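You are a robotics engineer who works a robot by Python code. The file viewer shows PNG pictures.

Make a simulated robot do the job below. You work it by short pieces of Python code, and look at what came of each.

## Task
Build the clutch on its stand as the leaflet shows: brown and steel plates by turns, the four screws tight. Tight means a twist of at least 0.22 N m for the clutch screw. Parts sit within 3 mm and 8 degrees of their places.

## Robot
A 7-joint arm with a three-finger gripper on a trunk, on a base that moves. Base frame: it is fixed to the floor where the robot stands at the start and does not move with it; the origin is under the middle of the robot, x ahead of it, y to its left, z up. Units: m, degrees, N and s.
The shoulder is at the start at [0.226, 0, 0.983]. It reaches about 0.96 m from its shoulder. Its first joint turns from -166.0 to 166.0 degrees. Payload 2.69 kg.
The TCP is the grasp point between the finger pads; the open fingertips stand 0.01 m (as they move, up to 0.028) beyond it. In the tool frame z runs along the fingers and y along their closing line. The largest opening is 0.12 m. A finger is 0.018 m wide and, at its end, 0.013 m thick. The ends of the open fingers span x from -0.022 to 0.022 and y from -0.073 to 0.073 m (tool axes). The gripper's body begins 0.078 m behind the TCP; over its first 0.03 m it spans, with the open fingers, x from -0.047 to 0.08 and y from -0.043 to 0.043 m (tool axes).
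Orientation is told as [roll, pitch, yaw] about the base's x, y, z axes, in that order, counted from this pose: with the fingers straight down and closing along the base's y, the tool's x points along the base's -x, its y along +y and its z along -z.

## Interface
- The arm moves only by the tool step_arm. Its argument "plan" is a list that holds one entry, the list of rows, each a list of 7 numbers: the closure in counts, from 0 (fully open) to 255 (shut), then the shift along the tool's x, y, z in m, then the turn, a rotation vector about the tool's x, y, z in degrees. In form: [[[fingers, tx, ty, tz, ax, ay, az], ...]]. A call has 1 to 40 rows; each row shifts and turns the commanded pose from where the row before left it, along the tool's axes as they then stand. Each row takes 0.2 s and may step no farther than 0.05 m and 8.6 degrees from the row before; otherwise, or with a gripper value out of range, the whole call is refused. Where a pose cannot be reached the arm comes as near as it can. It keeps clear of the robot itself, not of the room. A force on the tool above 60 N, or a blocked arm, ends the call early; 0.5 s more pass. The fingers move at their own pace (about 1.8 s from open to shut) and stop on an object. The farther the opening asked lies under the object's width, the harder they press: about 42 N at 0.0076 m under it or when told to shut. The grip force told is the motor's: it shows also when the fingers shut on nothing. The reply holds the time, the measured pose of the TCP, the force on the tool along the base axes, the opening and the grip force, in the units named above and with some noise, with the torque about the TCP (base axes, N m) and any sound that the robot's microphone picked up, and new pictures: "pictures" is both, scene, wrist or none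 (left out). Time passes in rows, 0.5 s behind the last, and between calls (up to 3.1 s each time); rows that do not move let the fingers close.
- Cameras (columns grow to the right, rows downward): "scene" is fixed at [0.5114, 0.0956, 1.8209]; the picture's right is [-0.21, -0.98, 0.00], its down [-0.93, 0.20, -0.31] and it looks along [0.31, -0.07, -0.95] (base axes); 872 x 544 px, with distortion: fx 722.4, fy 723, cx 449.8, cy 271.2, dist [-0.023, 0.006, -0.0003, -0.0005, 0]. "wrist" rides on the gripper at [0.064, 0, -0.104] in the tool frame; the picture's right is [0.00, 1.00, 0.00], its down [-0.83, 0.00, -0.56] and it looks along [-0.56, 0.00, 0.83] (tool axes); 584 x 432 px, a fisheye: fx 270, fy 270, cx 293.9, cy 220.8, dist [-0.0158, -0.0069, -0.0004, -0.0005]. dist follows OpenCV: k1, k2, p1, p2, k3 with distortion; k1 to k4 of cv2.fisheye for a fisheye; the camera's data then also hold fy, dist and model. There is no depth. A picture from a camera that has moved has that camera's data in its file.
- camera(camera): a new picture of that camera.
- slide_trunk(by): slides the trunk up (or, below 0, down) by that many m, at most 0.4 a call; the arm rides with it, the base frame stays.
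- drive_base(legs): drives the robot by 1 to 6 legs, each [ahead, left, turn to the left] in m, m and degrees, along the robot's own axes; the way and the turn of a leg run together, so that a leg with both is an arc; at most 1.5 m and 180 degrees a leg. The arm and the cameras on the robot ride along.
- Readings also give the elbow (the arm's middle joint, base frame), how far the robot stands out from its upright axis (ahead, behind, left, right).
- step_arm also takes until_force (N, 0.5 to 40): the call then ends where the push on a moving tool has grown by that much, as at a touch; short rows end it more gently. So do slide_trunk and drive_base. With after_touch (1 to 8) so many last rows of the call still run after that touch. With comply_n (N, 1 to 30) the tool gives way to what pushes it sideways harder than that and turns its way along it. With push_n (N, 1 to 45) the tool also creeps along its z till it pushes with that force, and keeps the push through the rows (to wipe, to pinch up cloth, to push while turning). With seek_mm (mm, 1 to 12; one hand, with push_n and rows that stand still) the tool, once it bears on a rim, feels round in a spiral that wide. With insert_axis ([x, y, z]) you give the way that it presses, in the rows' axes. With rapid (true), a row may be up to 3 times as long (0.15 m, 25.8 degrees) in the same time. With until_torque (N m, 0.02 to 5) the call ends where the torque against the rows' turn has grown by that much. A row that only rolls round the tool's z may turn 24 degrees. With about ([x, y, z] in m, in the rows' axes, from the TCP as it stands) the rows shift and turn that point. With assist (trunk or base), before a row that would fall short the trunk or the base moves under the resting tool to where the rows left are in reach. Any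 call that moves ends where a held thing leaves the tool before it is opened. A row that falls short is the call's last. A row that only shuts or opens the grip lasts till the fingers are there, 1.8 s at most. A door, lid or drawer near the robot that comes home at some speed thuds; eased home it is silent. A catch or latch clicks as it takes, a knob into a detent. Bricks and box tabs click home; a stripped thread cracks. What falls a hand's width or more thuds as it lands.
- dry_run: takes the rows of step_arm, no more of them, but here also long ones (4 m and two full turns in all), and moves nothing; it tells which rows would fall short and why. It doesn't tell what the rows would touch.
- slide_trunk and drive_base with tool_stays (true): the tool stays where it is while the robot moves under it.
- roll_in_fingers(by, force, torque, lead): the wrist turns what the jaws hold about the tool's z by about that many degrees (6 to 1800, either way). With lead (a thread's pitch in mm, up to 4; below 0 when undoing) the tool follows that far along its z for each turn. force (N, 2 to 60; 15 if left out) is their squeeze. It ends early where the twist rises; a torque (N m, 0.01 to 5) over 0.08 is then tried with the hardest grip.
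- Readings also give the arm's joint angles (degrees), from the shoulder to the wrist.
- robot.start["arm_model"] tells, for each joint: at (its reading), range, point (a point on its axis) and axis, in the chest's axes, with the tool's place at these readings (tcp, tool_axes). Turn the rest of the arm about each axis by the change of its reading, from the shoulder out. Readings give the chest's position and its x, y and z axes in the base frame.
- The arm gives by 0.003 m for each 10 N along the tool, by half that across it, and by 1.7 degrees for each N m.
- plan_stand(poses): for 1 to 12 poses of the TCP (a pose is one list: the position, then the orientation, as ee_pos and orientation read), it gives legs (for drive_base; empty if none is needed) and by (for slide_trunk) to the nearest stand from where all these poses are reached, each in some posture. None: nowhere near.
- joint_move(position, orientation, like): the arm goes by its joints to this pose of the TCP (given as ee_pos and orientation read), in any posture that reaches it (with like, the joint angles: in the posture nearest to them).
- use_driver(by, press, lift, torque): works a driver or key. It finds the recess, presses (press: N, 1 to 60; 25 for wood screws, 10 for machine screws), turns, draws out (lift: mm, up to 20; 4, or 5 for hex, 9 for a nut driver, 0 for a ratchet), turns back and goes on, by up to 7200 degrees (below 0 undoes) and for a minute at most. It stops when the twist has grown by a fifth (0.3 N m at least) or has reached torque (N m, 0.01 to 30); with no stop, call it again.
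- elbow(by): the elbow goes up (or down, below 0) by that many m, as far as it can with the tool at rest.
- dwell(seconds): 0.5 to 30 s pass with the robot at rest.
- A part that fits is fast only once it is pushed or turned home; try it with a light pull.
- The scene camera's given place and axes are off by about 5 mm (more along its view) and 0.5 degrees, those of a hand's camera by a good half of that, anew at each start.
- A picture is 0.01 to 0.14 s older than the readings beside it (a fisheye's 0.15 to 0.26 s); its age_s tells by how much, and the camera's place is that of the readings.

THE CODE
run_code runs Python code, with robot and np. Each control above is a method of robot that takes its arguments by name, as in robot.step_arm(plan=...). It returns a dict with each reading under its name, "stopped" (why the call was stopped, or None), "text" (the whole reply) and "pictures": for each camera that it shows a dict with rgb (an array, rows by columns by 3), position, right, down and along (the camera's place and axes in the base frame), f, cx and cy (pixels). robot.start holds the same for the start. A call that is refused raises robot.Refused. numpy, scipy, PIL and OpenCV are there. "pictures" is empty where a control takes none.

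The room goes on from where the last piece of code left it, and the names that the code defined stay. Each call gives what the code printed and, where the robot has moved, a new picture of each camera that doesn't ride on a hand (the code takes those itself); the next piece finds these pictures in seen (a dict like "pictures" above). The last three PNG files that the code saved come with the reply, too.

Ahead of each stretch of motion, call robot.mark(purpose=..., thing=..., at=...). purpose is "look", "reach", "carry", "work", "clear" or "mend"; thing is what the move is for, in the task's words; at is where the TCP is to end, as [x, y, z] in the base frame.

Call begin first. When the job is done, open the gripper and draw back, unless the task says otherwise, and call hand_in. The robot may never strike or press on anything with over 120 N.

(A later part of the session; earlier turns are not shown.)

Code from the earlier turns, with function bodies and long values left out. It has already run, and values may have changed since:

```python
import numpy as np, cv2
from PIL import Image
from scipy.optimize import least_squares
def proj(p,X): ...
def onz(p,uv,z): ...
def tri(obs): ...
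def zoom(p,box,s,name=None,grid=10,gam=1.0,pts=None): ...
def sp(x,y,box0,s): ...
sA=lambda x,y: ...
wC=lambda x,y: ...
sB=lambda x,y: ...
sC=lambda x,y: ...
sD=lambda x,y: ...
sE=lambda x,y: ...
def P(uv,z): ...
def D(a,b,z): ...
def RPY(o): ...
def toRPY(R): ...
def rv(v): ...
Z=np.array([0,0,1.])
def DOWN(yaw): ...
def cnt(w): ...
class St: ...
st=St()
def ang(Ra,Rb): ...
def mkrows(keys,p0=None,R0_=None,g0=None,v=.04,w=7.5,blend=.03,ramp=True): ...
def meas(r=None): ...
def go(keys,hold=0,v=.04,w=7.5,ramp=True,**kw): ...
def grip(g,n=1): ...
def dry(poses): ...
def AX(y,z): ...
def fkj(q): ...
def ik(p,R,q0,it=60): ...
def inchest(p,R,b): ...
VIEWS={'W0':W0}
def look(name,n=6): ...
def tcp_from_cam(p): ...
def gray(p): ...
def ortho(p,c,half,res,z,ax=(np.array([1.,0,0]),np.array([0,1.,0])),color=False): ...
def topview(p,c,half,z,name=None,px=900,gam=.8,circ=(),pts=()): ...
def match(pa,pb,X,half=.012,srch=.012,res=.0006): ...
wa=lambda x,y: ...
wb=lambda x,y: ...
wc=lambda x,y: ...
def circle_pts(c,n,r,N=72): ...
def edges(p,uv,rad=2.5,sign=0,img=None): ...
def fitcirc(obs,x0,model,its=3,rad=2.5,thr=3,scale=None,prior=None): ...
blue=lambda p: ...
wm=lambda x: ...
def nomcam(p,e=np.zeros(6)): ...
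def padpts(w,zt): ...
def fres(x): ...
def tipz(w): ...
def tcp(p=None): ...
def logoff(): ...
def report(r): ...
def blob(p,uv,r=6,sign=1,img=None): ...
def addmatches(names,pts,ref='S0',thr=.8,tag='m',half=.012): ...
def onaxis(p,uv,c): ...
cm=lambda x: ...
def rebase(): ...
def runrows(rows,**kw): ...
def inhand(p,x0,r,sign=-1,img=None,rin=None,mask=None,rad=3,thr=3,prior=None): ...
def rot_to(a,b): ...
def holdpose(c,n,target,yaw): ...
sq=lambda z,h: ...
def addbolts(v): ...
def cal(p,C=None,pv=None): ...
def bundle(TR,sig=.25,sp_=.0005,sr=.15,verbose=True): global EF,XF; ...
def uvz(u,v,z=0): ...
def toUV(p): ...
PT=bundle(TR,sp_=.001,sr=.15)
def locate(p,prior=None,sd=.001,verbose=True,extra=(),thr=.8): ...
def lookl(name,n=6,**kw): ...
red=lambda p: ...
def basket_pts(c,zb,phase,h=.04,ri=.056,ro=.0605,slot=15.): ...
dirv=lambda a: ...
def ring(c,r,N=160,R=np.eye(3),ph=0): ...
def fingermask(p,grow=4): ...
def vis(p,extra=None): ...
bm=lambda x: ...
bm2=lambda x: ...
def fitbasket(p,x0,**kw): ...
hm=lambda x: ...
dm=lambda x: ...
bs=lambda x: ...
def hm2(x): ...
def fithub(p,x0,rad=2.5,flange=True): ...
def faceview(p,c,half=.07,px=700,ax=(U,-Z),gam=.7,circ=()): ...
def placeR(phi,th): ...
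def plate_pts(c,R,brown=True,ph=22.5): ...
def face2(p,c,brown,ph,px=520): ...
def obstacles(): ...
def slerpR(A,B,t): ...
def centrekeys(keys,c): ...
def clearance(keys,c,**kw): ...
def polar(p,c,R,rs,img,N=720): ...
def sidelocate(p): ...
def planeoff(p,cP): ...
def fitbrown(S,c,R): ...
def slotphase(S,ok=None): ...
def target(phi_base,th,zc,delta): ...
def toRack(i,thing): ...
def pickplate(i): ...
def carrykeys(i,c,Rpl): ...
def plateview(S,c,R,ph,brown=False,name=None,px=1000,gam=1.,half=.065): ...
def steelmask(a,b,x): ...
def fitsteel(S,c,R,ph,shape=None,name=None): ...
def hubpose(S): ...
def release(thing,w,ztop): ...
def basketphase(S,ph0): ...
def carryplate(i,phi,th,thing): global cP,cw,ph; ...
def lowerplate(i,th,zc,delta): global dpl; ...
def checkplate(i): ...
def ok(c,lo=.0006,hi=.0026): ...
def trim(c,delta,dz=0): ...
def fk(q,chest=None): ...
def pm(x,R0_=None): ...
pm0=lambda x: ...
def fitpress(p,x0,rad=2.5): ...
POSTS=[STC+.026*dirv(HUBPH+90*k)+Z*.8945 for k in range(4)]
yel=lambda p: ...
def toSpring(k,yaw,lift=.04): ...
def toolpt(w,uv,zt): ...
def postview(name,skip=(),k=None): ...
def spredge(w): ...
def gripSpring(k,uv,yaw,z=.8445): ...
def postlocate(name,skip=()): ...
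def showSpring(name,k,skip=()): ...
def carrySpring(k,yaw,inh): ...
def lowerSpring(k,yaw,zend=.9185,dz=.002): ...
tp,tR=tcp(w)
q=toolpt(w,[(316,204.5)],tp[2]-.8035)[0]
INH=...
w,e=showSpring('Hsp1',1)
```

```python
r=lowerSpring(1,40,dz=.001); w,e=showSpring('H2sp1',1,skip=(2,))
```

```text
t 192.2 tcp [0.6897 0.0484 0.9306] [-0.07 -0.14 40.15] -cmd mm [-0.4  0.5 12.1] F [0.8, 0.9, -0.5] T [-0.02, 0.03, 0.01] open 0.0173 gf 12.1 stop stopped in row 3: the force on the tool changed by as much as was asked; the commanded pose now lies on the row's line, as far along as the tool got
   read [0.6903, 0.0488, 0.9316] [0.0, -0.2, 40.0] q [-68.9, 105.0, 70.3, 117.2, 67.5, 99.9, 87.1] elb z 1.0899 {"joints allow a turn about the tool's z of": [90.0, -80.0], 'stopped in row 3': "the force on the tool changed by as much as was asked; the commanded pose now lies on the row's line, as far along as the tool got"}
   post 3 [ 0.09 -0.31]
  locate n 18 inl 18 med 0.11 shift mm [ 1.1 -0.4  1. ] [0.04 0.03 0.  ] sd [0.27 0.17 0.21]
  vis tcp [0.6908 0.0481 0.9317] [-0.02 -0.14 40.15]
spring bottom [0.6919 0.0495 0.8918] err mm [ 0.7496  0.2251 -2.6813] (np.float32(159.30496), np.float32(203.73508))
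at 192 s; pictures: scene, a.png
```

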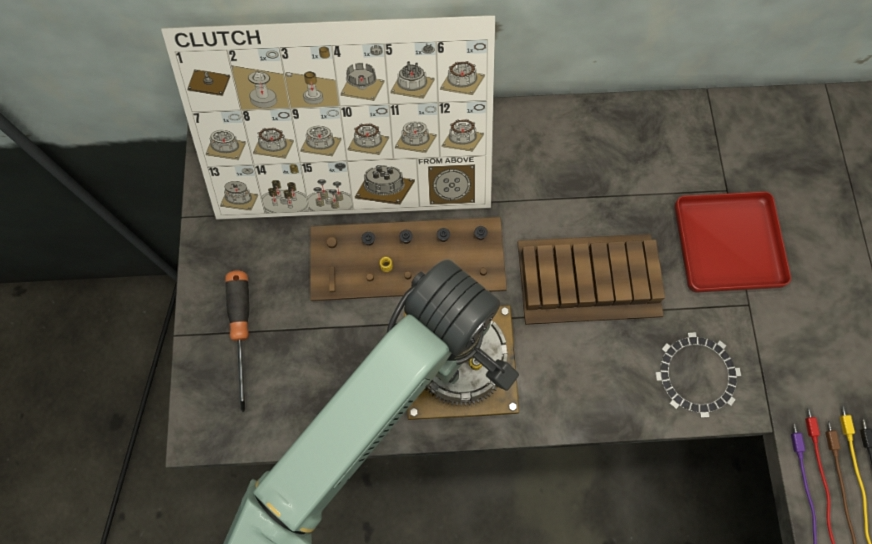

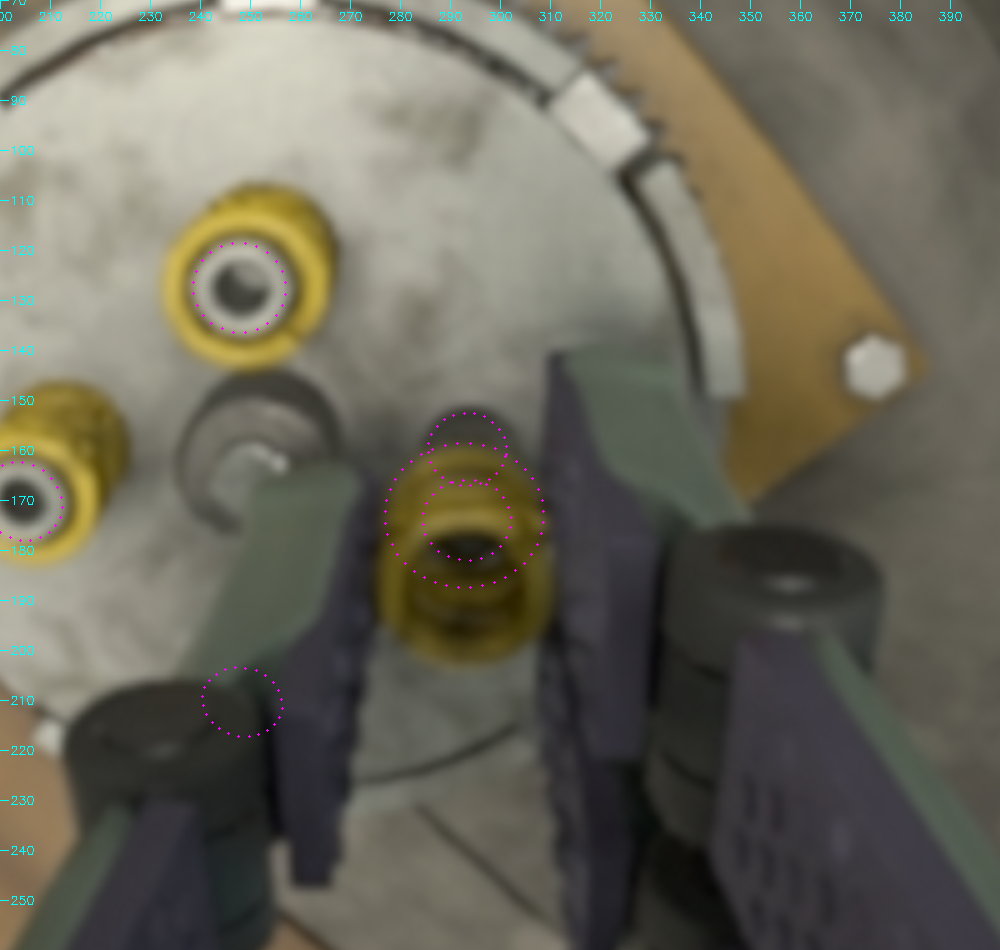

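```python
R=DOWN(40); t=POSTS[1]-R@INH
r=go([(np.r_[(t[:2]+st.p[:2])/2,.9185],R,None,.005)],ramp=False,until_force=5)
w,e=showSpring('H3sp1',1,skip=(2,))
if e[2]<-.012:
    robot.mark(purpose='clear',thing='spring',at=[.690,.048,.935])
    r=grip(cnt(.023),2)
    w=toSpring('sp2',10)
    Image.fromarray(w['rgb']).resize((1168,864),Image.BICUBIC).save('b.png')
```

```text
t 193.3 tcp [0.6887 0.0465 0.9176] [-0.04 -0.12 40.2 ] -cmd mm [-1.7 -1.5 -0.9] F [1.2, 2.6, 0.4] T [0.05, -0.04, 0.0] open 0.0173 gf 11.7 stop None
   read [0.6903, 0.047, 0.9173] [0.0, -0.3, 40.1] q [-69.0, 104.1, 71.6, 118.5, 68.9, 98.8, 86.5] elb z 1.0875 {"joints allow a turn about the tool's z of": [90.0, -90.0]}
   post 3 [-0.55 -1.08]
  locate n 13 inl 11 med 0.18 shift mm [1.5 1.5 1.5] [-0.05 -0.01  0.05] sd [0.29 0.19 0.23]
  vis tcp [0.6902 0.0479 0.9191] [-0.08 -0.09 40.24]
spring bottom [0.6914 0.0492 0.8792] err mm [  0.2121  -0.055  -15.3044] (np.float32(159.62201), np.float32(204.36131))
t 194.1 tcp [0.6893 0.0465 0.9179] [ 0.23  0.23 39.88] -cmd mm [-1.  -1.4 -1.1] F [-0.1, 0.7, 0.3] T [-0.01, 0.02, 0.0] open 0.0227 gf 0.1 stop None
   read [0.6898, 0.0466, 0.917] [0.2, 0.1, 39.7] q [-68.8, 104.0, 71.7, 118.2, 68.6, 99.1, 86.9] elb z 1.0843 {'mean force': [0.37, 0.85, 0.32], "joints allow a turn about the tool's z of": [90.0, -90.0]}
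t 196.3 tcp [0.8704 0.1011 0.8653] [-0.08  0.4   9.75] -cmd mm [ 1.1 -3.6 -0.7] F [-0.6, -0.4, 0.0] T [0.0, 0.01, -0.02] open 0.0296 gf 0.0 stop None
   read [0.8699, 0.1016, 0.8644] [0.0, 0.5, 9.6] q [-51.0, 99.1, 83.9, 80.6, 81.7, 97.8, 139.7] elb z 1.053 {"joints allow a turn about the tool's z of": [30.0, -320.0]}
  locate n 15 inl 15 med 0.2 shift mm [-0.4  0.6  1.1] [ 0.05  0.01 -0.08] sd [0.24 0.23 0.26]
  vis tcp [0.87   0.1017 0.8665] [-0.03  0.39  9.67]
at 196 s; pictures: scene, a.png, b.png
```

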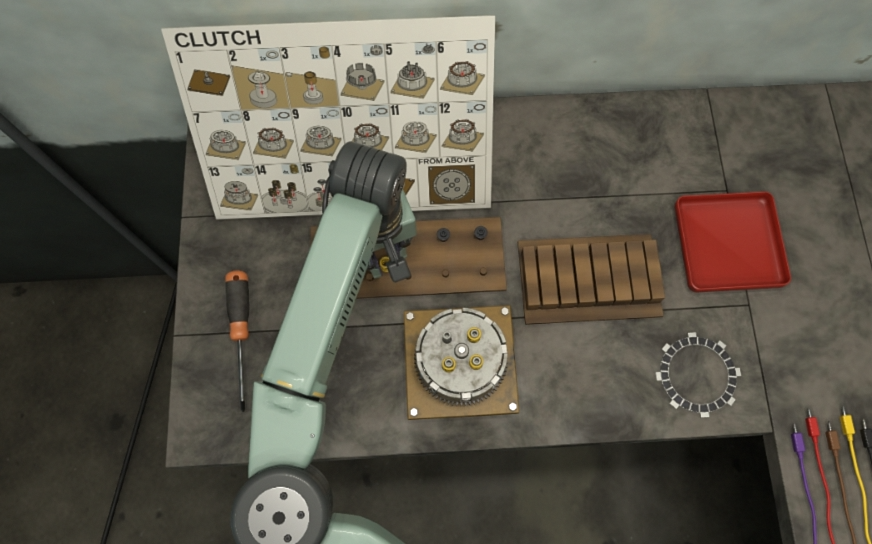

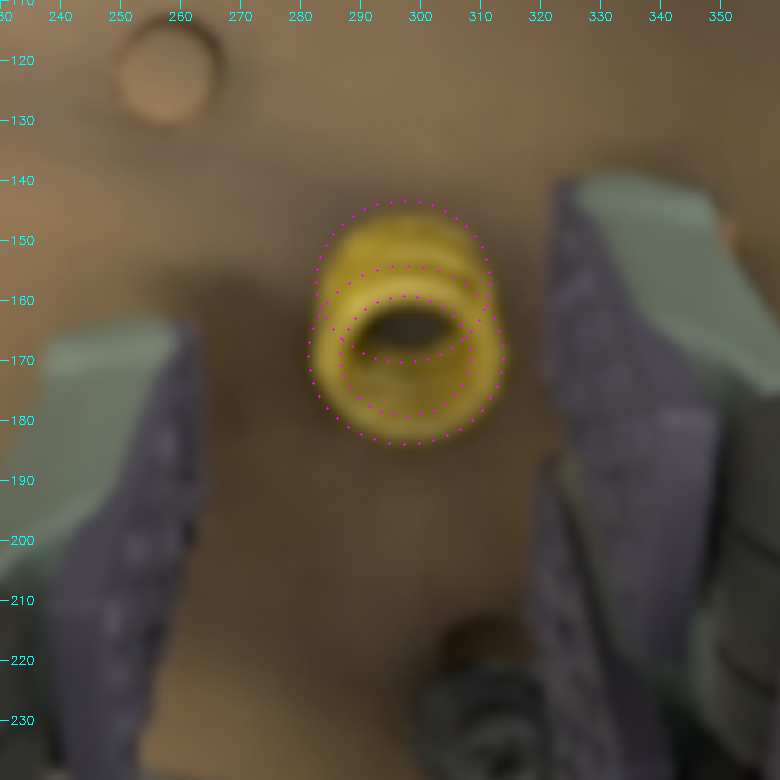

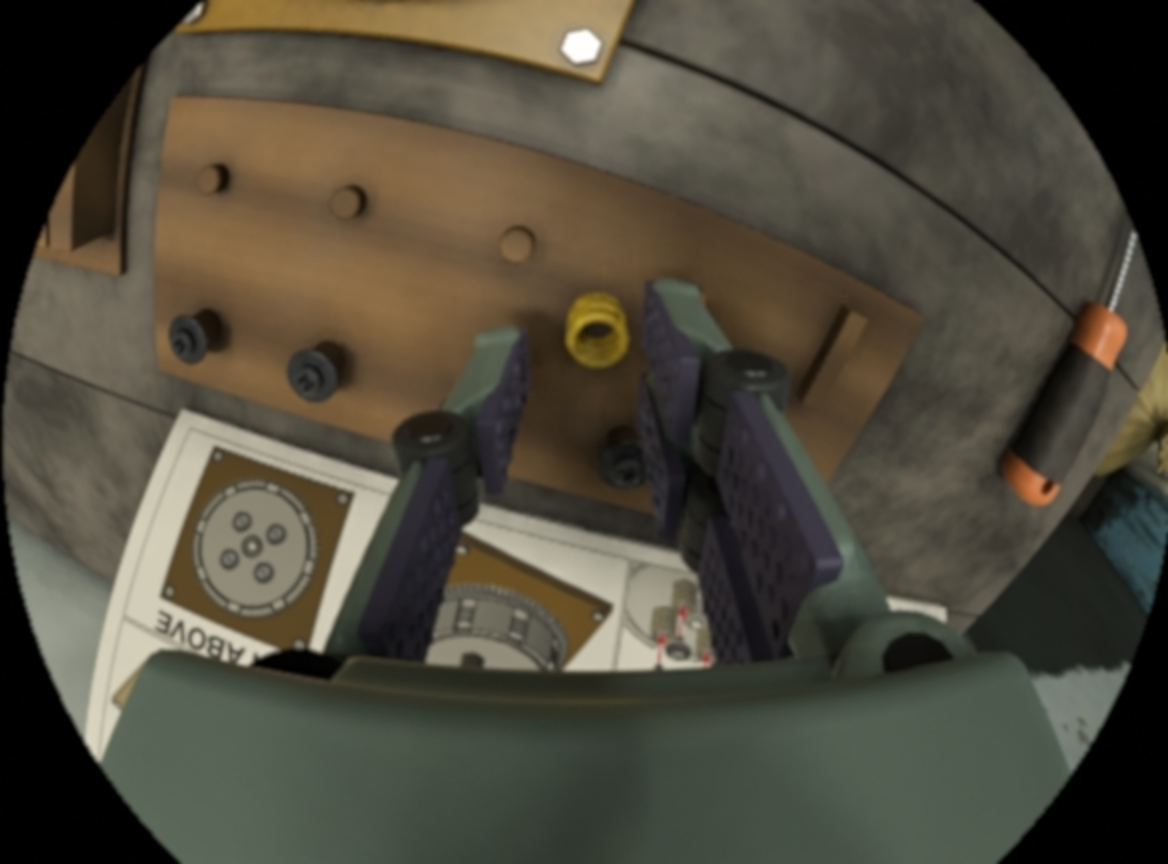

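```python
INH=gripSpring('sp2',(298.4,169.5),10)
if 0.016<st.r['opening']<.0195:
    carrySpring(0,-9,INH); w,e=showSpring('Hsp2',0)
```

```text
[0.8693 0.1051 0.8245]
t 197.6 tcp [0.8682 0.1049 0.8446] [-0.27 -0.12  9.84] -cmd mm [-1.2  0.   0.1] F [0.5, 0.9, 0.4] T [0.02, 0.0, -0.06] open 0.0296 gf 0.0 stop None
   read [0.8674, 0.1046, 0.8439] [-0.2, -0.2, 9.7] q [-52.1, 97.5, 85.0, 82.5, 83.1, 95.7, 139.3] elb z 1.0371 {"joints allow a turn about the tool's z of": [30.0, -320.0]}
t 198.5 tcp [0.8669 0.1046 0.8453] [ 0.04 -0.23  9.76] -cmd mm [-2.4 -0.3  0.8] F [-0.4, 0.0, 0.3] T [0.0, 0.0, -0.02] open 0.0178 gf 12.1 stop None
   read [0.8674, 0.1047, 0.8438] [0.0, -0.3, 9.7] q [-52.1, 97.6, 85.1, 82.6, 83.3, 95.7, 139.2] elb z 1.0414 {'mean force': [-0.07, 0.05, 0.07], "joints allow a turn about the tool's z of": [30.0, -320.0]}
  locate n 21 inl 19 med 0.15 shift mm [ 1.9  0.4 -1.2] [ 0.02 -0.03 -0.02] sd [0.29 0.34 0.35]
  vis tcp [0.8689 0.1049 0.8441] [ 0.05 -0.26  9.74]
(np.float32(158.32866), np.float32(202.74438)) x from lower -1.2039697433645848 from upper -1.3215001048096493
inh [-0.0013  0.0003  0.0406]
t 201.1 tcp [0.7257 0.0443 0.9396] [-0.15  0.17 -8.93] -cmd mm [-0.5  0.7  0.5] F [0.0, 0.5, 0.7] T [-0.02, 0.05, -0.01] open 0.0178 gf 11.3 stop None
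   read [0.7262, 0.0443, 0.9394] [-0.1, 0.1, -9.1] q [-63.5, 104.0, 71.3, 110.1, 69.9, 102.1, 138.1] elb z 1.0869 {"joints allow a turn about the tool's z of": [30.0, -120.0]}
   post 1 [-0.55  1.06]
   post 2 [-0.55  0.45]
   post 3 [0.02 0.35]
  locate n 61 inl 52 med 0.32 shift mm [-0.1 -0.2 -0.7] [ 0.02 -0.11 -0.02] sd [0.14 0.12 0.13]
  vis tcp [0.7258 0.0441 0.939 ] [-0.11  0.07 -8.94]
spring bottom [0.727  0.0441 0.8983] err mm [-0.5345  0.4127  3.8316] (np.float32(158.46962), np.float32(201.51123))
at 201 s; pictures: scene, a.png
```

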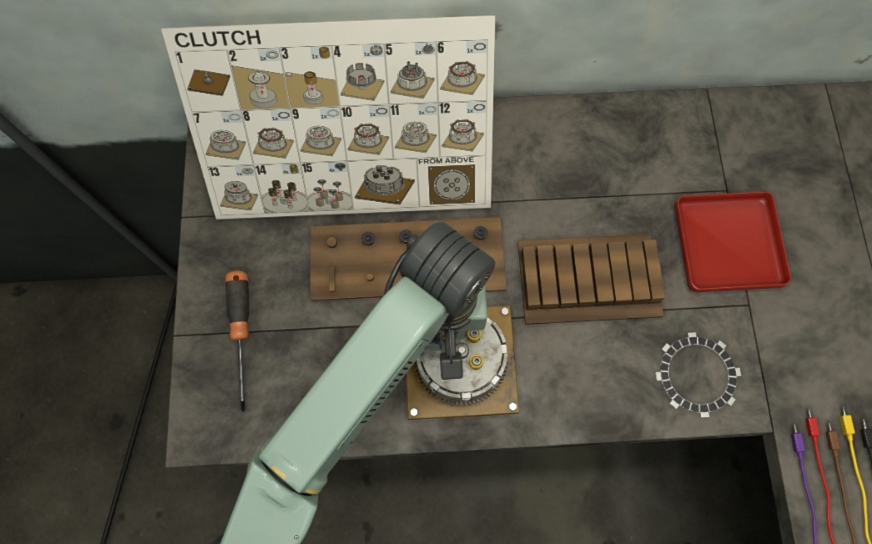

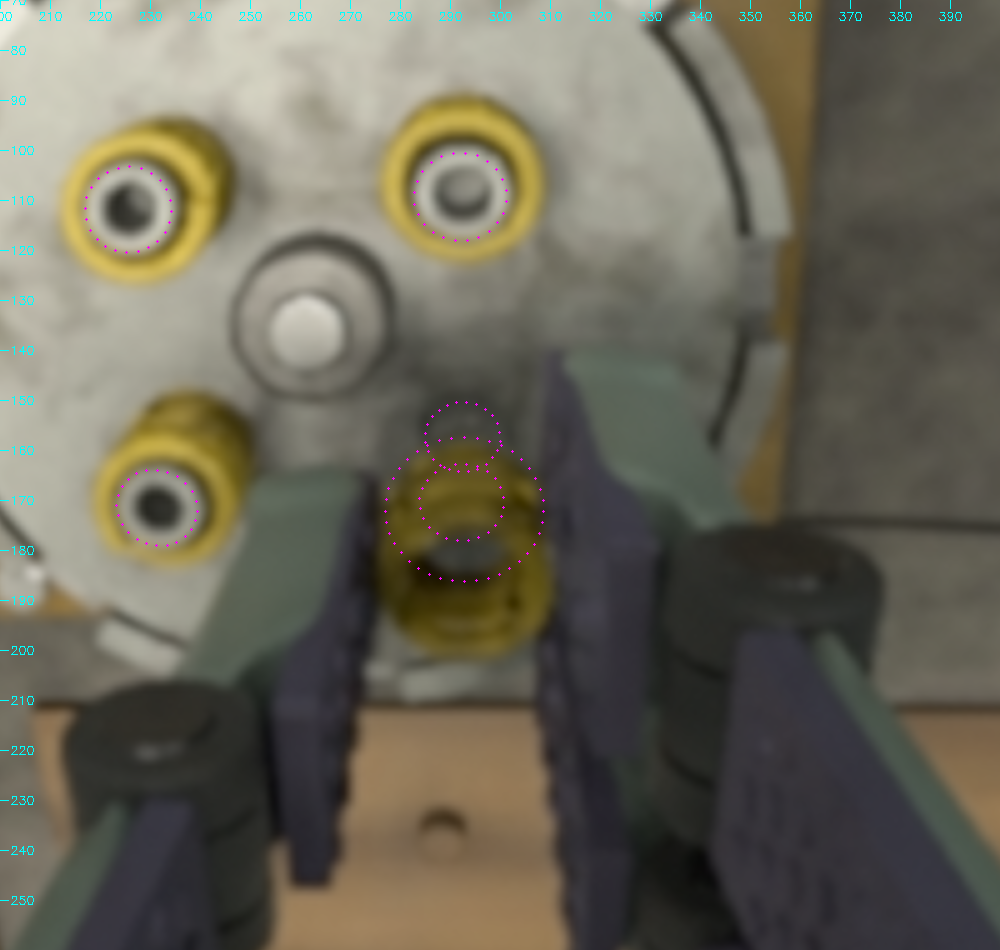

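```python
R=DOWN(-9); t=POSTS[0]-R@INH
r=go([(np.r_[t[:2],st.p[2]-.002],R,None,.003),(np.r_[t[:2],.919],R,None,.005)],ramp=False,until_force=4.5)
w,e=showSpring('H2sp2',0,skip=(1,2))
```

```text
t 202.5 tcp [0.7245 0.0425 0.9186] [-0.11  0.08 -8.93] -cmd mm [-1.8 -1.2 -0.4] F [-0.6, 0.0, -0.8] T [0.02, 0.0, 0.01] open 0.0178 gf 12.1 stop None
   read [0.7258, 0.044, 0.9174] [-0.1, 0.1, -9.1] q [-63.7, 102.5, 73.2, 111.7, 71.8, 100.5, 137.5] elb z 1.0773 {"joints allow a turn about the tool's z of": [30.0, -140.0]}
   post 3 [0.17 0.01]
  locate n 24 inl 20 med 0.26 shift mm [1.9 0.6 1.3] [ 0.1  -0.05 -0.09] sd [0.2  0.17 0.14]
  vis tcp [0.7264 0.0431 0.9199] [-0.01  0.05 -9.02]
spring bottom [0.7277 0.0432 0.8793] err mm [  0.1606  -0.4944 -15.24  ] (np.float32(158.5), np.float32(201.964))
at 203 s; pictures: scene, a.png
```

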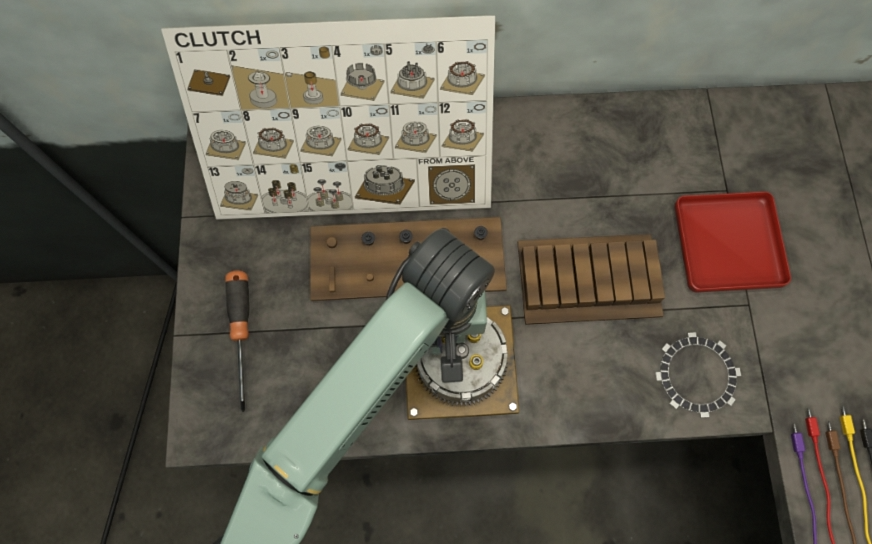

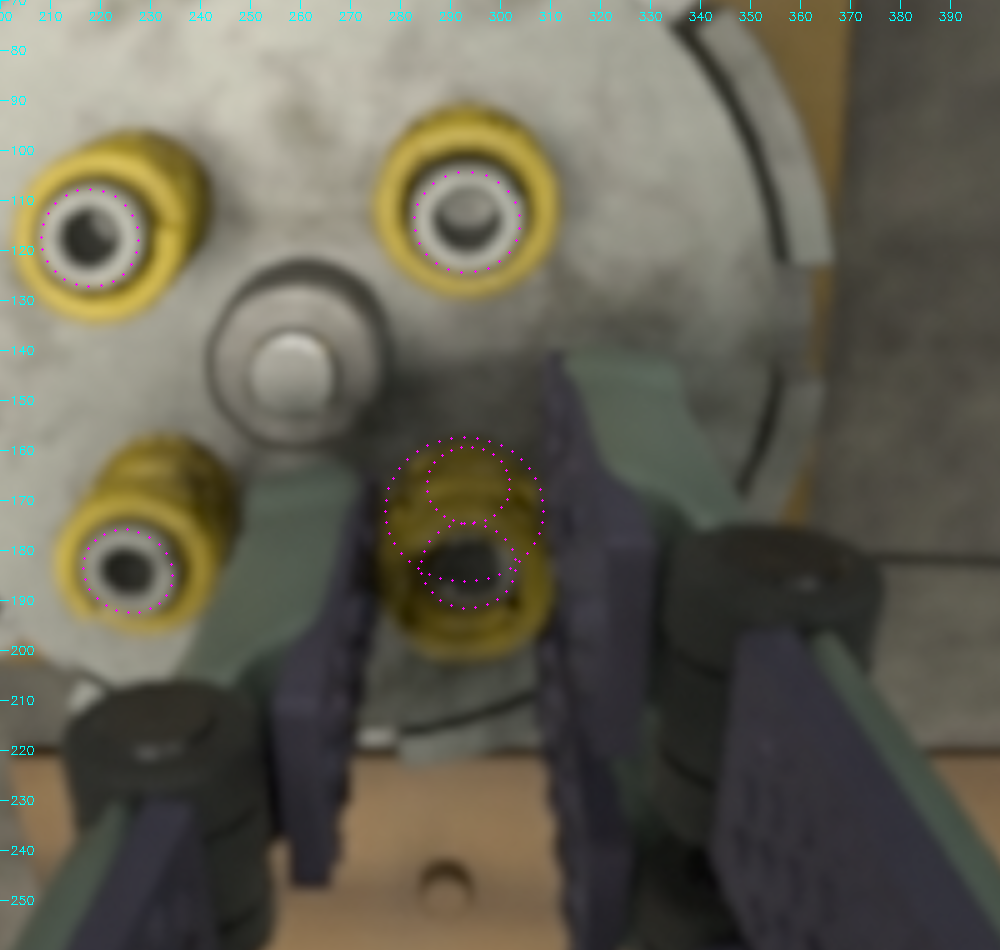

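```python
def patch(w,X,half=.019,px=300,gam=.55):
    c=cal(w); d=X-c['position']; L=np.linalg.norm(d); d/=L
    rgt=np.cross(d,Z); rgt/=np.linalg.norm(rgt); up=np.cross(rgt,d)
    s=np.linspace(-half,half,px); xx,yy=np.meshgrid(s,-s); P=X+xx[...,None]*rgt+yy[...,None]*up
    uv=proj(c,P.reshape(-1,3)).reshape(px,px,2).astype(np.float32)
    im=cv2.remap(w['f32'],uv[...,0],uv[...,1],cv2.INTER_CUBIC); im=(np.clip(im/255*1.3,0,1)**gam*255).astype(np.uint8).copy()
    cv2.putText(im,'%d deg %d mm'%(np.degrees(np.arcsin(-d[2])),L*1e3),(3,14),0,.45,(0,255,255),1)
    return im
L=[]
for v in ['Wsp4b','Gsp4','Wsp3','Gsp3','Gsp1','Gsp2']:
    L.append(np.hstack([patch(VIEWS[v],PT[k]-[0,0,.004],px=250) for k in('sc1','sc2','sc3','sc4')]))
Image.fromarray(np.vstack(L[:3])).save('a.png'); Image.fromarray(np.vstack(L[3:])).save('b.png')
```

```text
at 203 s; pictures: a.png, b.png
```

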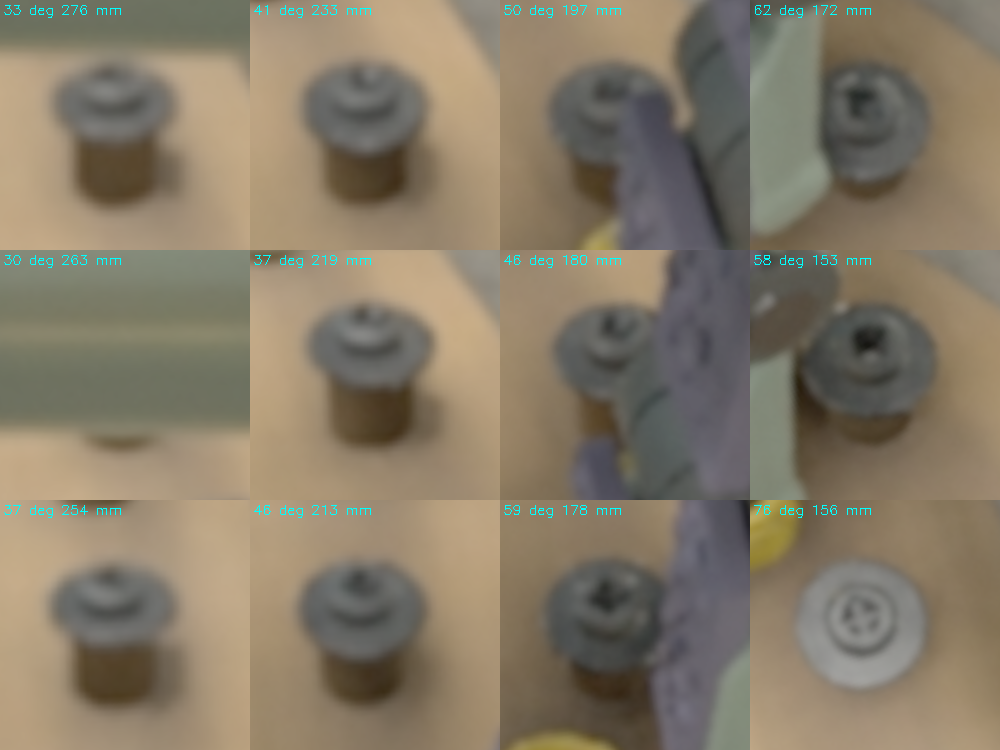

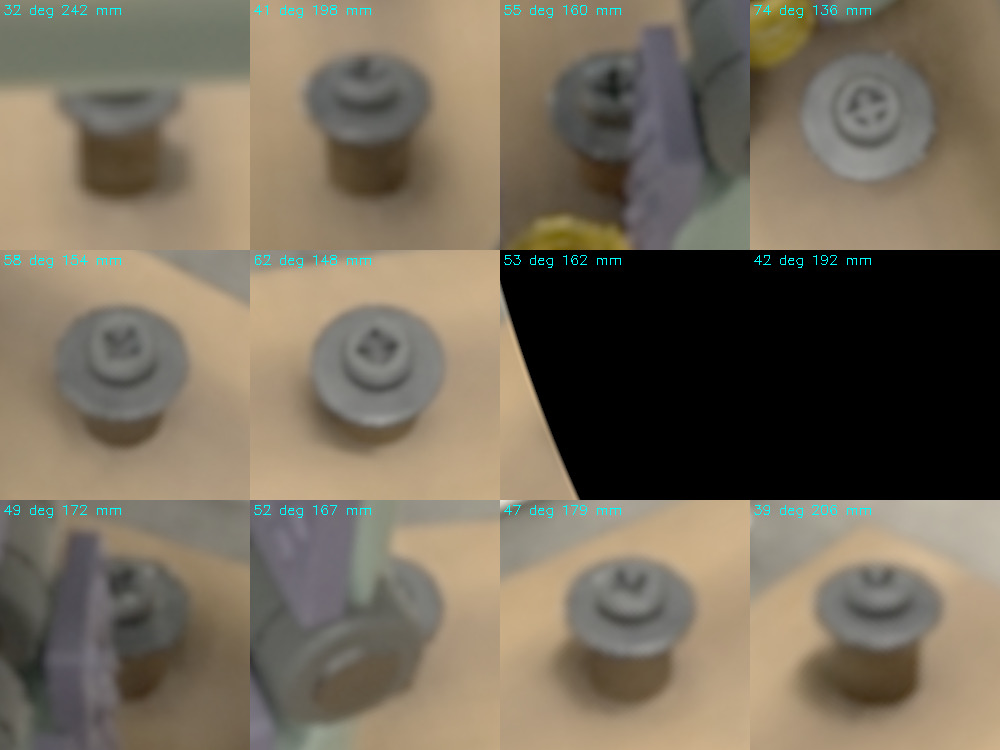

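```python
def bmr(p):
    f=p['f32']+2; return 100*np.log(f[...,2]/f[...,0])
SV={'sc1':['Wsp4b','Wsp3','Gsp1','Wsp1'],'sc2':['Wsp4b','Gsp4','Wsp3','Gsp3','Gsp1','Wsp1'],'sc3':['Wsp3','Gsp2','Wsp2'],'sc4':['Gsp4','Wsp3','Gsp3','Gsp2','Wsp2']}
KS=list(SV)
def sil(c,cx,ztop,t,R,N=60):
    X=ring(np.r_[cx,ztop],R,N); d=(c['position']-np.r_[cx,ztop])[:2]; near=((X[:,:2]-cx)@d)>0; X[near,2]-=t; return X
x=np.r_[np.concatenate([PT[k][:2] for k in KS]),.8193,.0015,.0098]
for it in range(3):
    E=[]
    for i,k in enumerate(KS):
        for v in SV[k]:
            p=VIEWS[v]; c=cal(p); X=sil(c,x[2*i:2*i+2],*x[8:]); uv=proj(c,X); e,n,wt=edges(p,uv,2.5,-1,bmr(p)); ok=(wt>8)&vis(p)(X,uv); E.append((i,v,{a:b for a,b in c.items() if a not in('rgb','f32')},e,n,ok))
    def f(y):
        r=[np.sum((proj(c,sil(c,y[2*i:2*i+2],*y[8:11]))+y[11+2*j:13+2*j]-e)*n,1)[ok] for j,(i,v,c,e,n,ok) in enumerate(E)]
        return np.concatenate(r+[y[11:]*1.0])
    o=least_squares(f,np.r_[x,np.zeros(2*len(E))],loss='cauchy',f_scale=.4,x_scale='jac'); x=o.x[:11]
print(np.round(x,5),np.median(np.abs(o.fun)),[(e[0],e[1],int(e[5].sum())) for e in E]); print(o.x[11:].reshape(-1,2).round(2))
SCR={k:np.r_[x[2*i:2*i+2],x[8]] for i,k in enumerate(KS)}
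def patchm(w,X,pts,half=.019,px=330):
    im=patch(w,X,half,px); c=cal(w); d=X-c['position']; L=np.linalg.norm(d); d/=L; rgt=np.cross(d,Z); rgt/=np.linalg.norm(rgt); up=np.cross(rgt,d)
    for P in pts:
        q=P-c['position']; q=q*L/(q@d); cv2.circle(im,(int(round((q@rgt/half+1)*px/2*16)),int(round((1-q@up/half)*px/2*16))),10,(255,0,255),-1,cv2.LINE_AA,4)
    return im
def model(s,w): return np.vstack([sil(cal(w),s[:2],s[2],x[9],x[10],40),ring(s,.0053,24),ring(s+[0,0,.0036],.0045,24),ring(np.r_[s[:2],.8035],.0065,24)])
L=[patchm(VIEWS[v],SCR[k]-[0,0,.004],model(SCR[k],VIEWS[v])) for k,v in[('sc1','Gsp1'),('sc2','Gsp1'),('sc2','Gsp3'),('sc2','Gsp4'),('sc3','Gsp2'),('sc4','Gsp2'),('sc4','Gsp3'),('sc4','Gsp4'),('sc1','Wsp3')]]
Image.fromarray(np.vstack([np.hstack(L[i:i+3]) for i in(0,3,6)])).save('a.png')
```

```text
[ 0.9106  0.1219  0.902   0.0695  0.8986  0.0154  0.885  -0.0445  0.8274  0.0013  0.0091] 0.18513713260362843 [(0, 'Wsp4b', 0), (0, 'Wsp3', 0), (0, 'Gsp1', 59), (0, 'Wsp1', 60), (1, 'Wsp4b', 0), (1, 'Gsp4', 0), (1, 'Wsp3', 0), (1, 'Gsp3', 1), (1, 'Gsp1', 60), (1, 'Wsp1', 60), (2, 'Wsp3', 0), (2, 'Gsp2', 2), (2, 'Wsp2', 7), (3, 'Gsp4', 36), (3, 'Wsp3', 12), (3, 'Gsp3', 8), (3, 'Gsp2', 0), (3, 'Wsp2', 0)]
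[[-0.    0.  ]
 [-0.   -0.  ]
 [ 0.26 -0.66]
 [-0.21  0.13]
 [ 0.    0.  ]
 [-0.   -0.  ]
 [-0.   -0.  ]
 [-0.    0.02]
 [-0.11 -0.19]
 [-0.84  0.06]
 [-0.    0.  ]
 [-0.1   0.03]
 [ 1.3  -0.03]
 [-0.16 -0.02]
 [ 0.03  0.13]
 [ 0.11 -0.09]
 [ 0.    0.  ]
 [ 0.    0.  ]]
at 203 s; pictures: a.png
```

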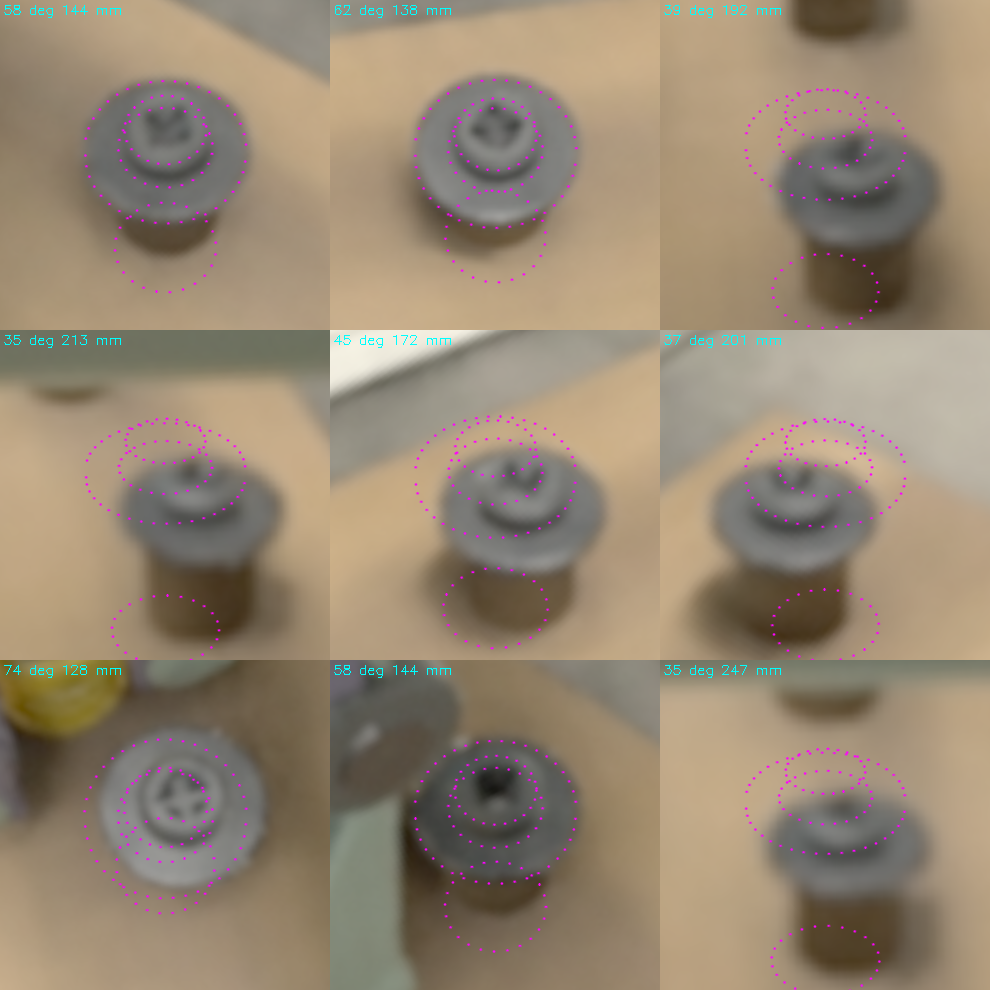

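```python
x=np.r_[np.concatenate([PT[k][:2] for k in KS]),.8193,.0015,.0098]
U60=ring([0,0,0],1,60)
for it in range(4):
    E=[]
    for i,k in enumerate(KS):
        for v in SV[k]:
            p=VIEWS[v]; c=cal(p); near=(U60[:,:2]@(c['position'][:2]-x[2*i:2*i+2]))>0
            X=np.r_[x[2*i:2*i+2],x[8]]+U60*x[10]-np.outer(near,Z)*x[9]; uv=proj(c,X); e,n,wt=edges(p,uv,2.5,-1,bmr(p)); ok=(wt>6)&vis(p)(X,uv); E.append((i,v,{a:b for a,b in c.items() if a not in('rgb','f32')},e,n,ok,near))
    def f(y):
        r=[np.sum((proj(c,np.r_[y[2*i:2*i+2],y[8]]*1e-3+U60*y[10]*1e-3-np.outer(near,Z)*y[9]*1e-3)+y[11+2*j:13+2*j]-e)*n,1)[ok] for j,(i,v,c,e,n,ok,near) in enumerate(E)]
        return np.concatenate([np.sign(q)*.4*np.sqrt(np.log1p((q/.4)**2)) for q in r]+[y[11:]*.8])
    o=least_squares(f,np.r_[x*1e3,np.zeros(2*len(E))]); x=o.x[:11]*1e-3
    print(np.round(x*1e3,2),np.median(np.abs(o.fun)))
print([(e[0],e[1],int(e[5].sum())) for e in E]); print(o.x[11:].reshape(-1,2).round(2).tolist())
SCR={k:np.r_[x[2*i:2*i+2],x[8]] for i,k in enumerate(KS)}
L=[patchm(VIEWS[v],SCR[k]-[0,0,.004],model(SCR[k],VIEWS[v])) for k,v in[('sc1','Gsp1'),('sc2','Gsp1'),('sc2','Gsp3'),('sc2','Gsp4'),('sc3','Gsp2'),('sc4','Gsp2'),('sc4','Gsp3'),('sc4','Gsp4'),('sc1','Wsp3')]]
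Image.fromarray(np.vstack([np.hstack(L[i:i+3]) for i in(0,3,6)])).save('a.png')
```

```text
[914.48 123.49 905.78  67.97 896.97  12.24 888.38 -42.71 819.9    0.91   9.64] 0.22642738094615106
[914.29 123.39 905.17  68.2  896.72  12.36 888.05 -42.75 820.2    0.85   9.64] 0.25306365810477427
[914.33 123.4  905.09  68.19 896.72  12.35 888.   -42.76 820.15   0.72   9.68] 0.2541074852391467
[914.34 123.4  905.08  68.19 896.73  12.35 887.98 -42.75 820.16   0.69   9.69] 0.25271575929907364
[(0, 'Wsp4b', 0), (0, 'Wsp3', 43), (0, 'Gsp1', 60), (0, 'Wsp1', 60), (1, 'Wsp4b', 60), (1, 'Gsp4', 33), (1, 'Wsp3', 58), (1, 'Gsp3', 57), (1, 'Gsp1', 60), (1, 'Wsp1', 60), (2, 'Wsp3', 35), (2, 'Gsp2', 60), (2, 'Wsp2', 60), (3, 'Gsp4', 36), (3, 'Wsp3', 60), (3, 'Gsp3', 59), (3, 'Gsp2', 60), (3, 'Wsp2', 60)]
[[0.0, 0.0], [-0.57, -1.06], [0.08, 0.19], [0.38, 0.07], [0.03, -1.3], [0.15, 0.52], [1.06, -1.31], [-0.15, 0.14], [-0.75, 0.25], [-0.41, 0.28], [0.75, -0.77], [0.28, 0.53], [0.38, 0.27], [-0.5, 1.06], [1.77, -0.54], [-0.35, 0.28], [0.33, 0.62], [0.07, 0.22]]
at 203 s; pictures: a.png
```

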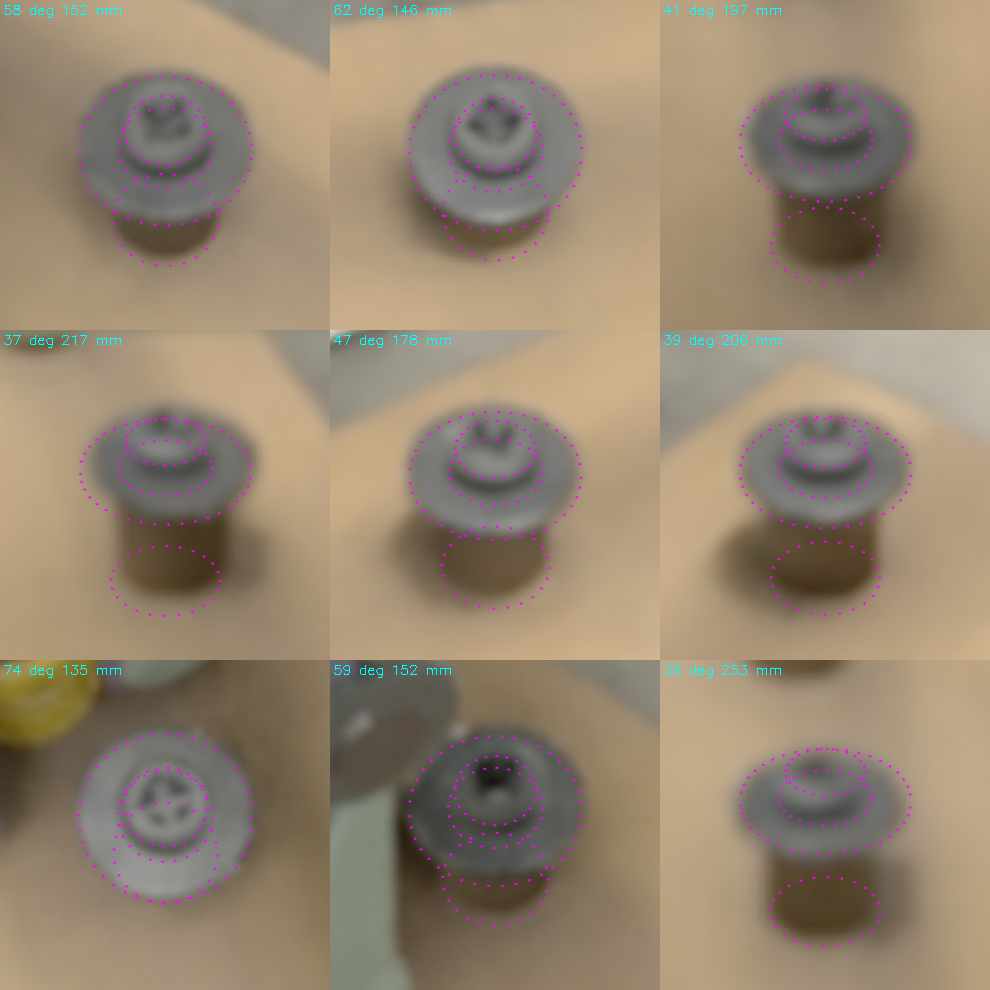

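```python
w=VIEWS['H2sp2']; ims=[]
for k,box in((1,(273,92,313,132)),(2,(199,96,239,136))):
    q=POSTS[k]; ims.append(zoom(w,box,12,None,pts=proj(cal(w),np.vstack([ring(q,.003,30),ring(q-[0,0,.010],.003,16)]))))
Image.fromarray(np.hstack(ims)).save('a.png')
w=VIEWS['Gsp1']; zoom(w,(20,190,180,330),6,'b.png',gam=1)
w=VIEWS['Wsp1']; zoom(w,(20,190,180,330),6,'c.png',gam=1)
```

```text
at 203 s; pictures: a.png, b.png, c.png
```

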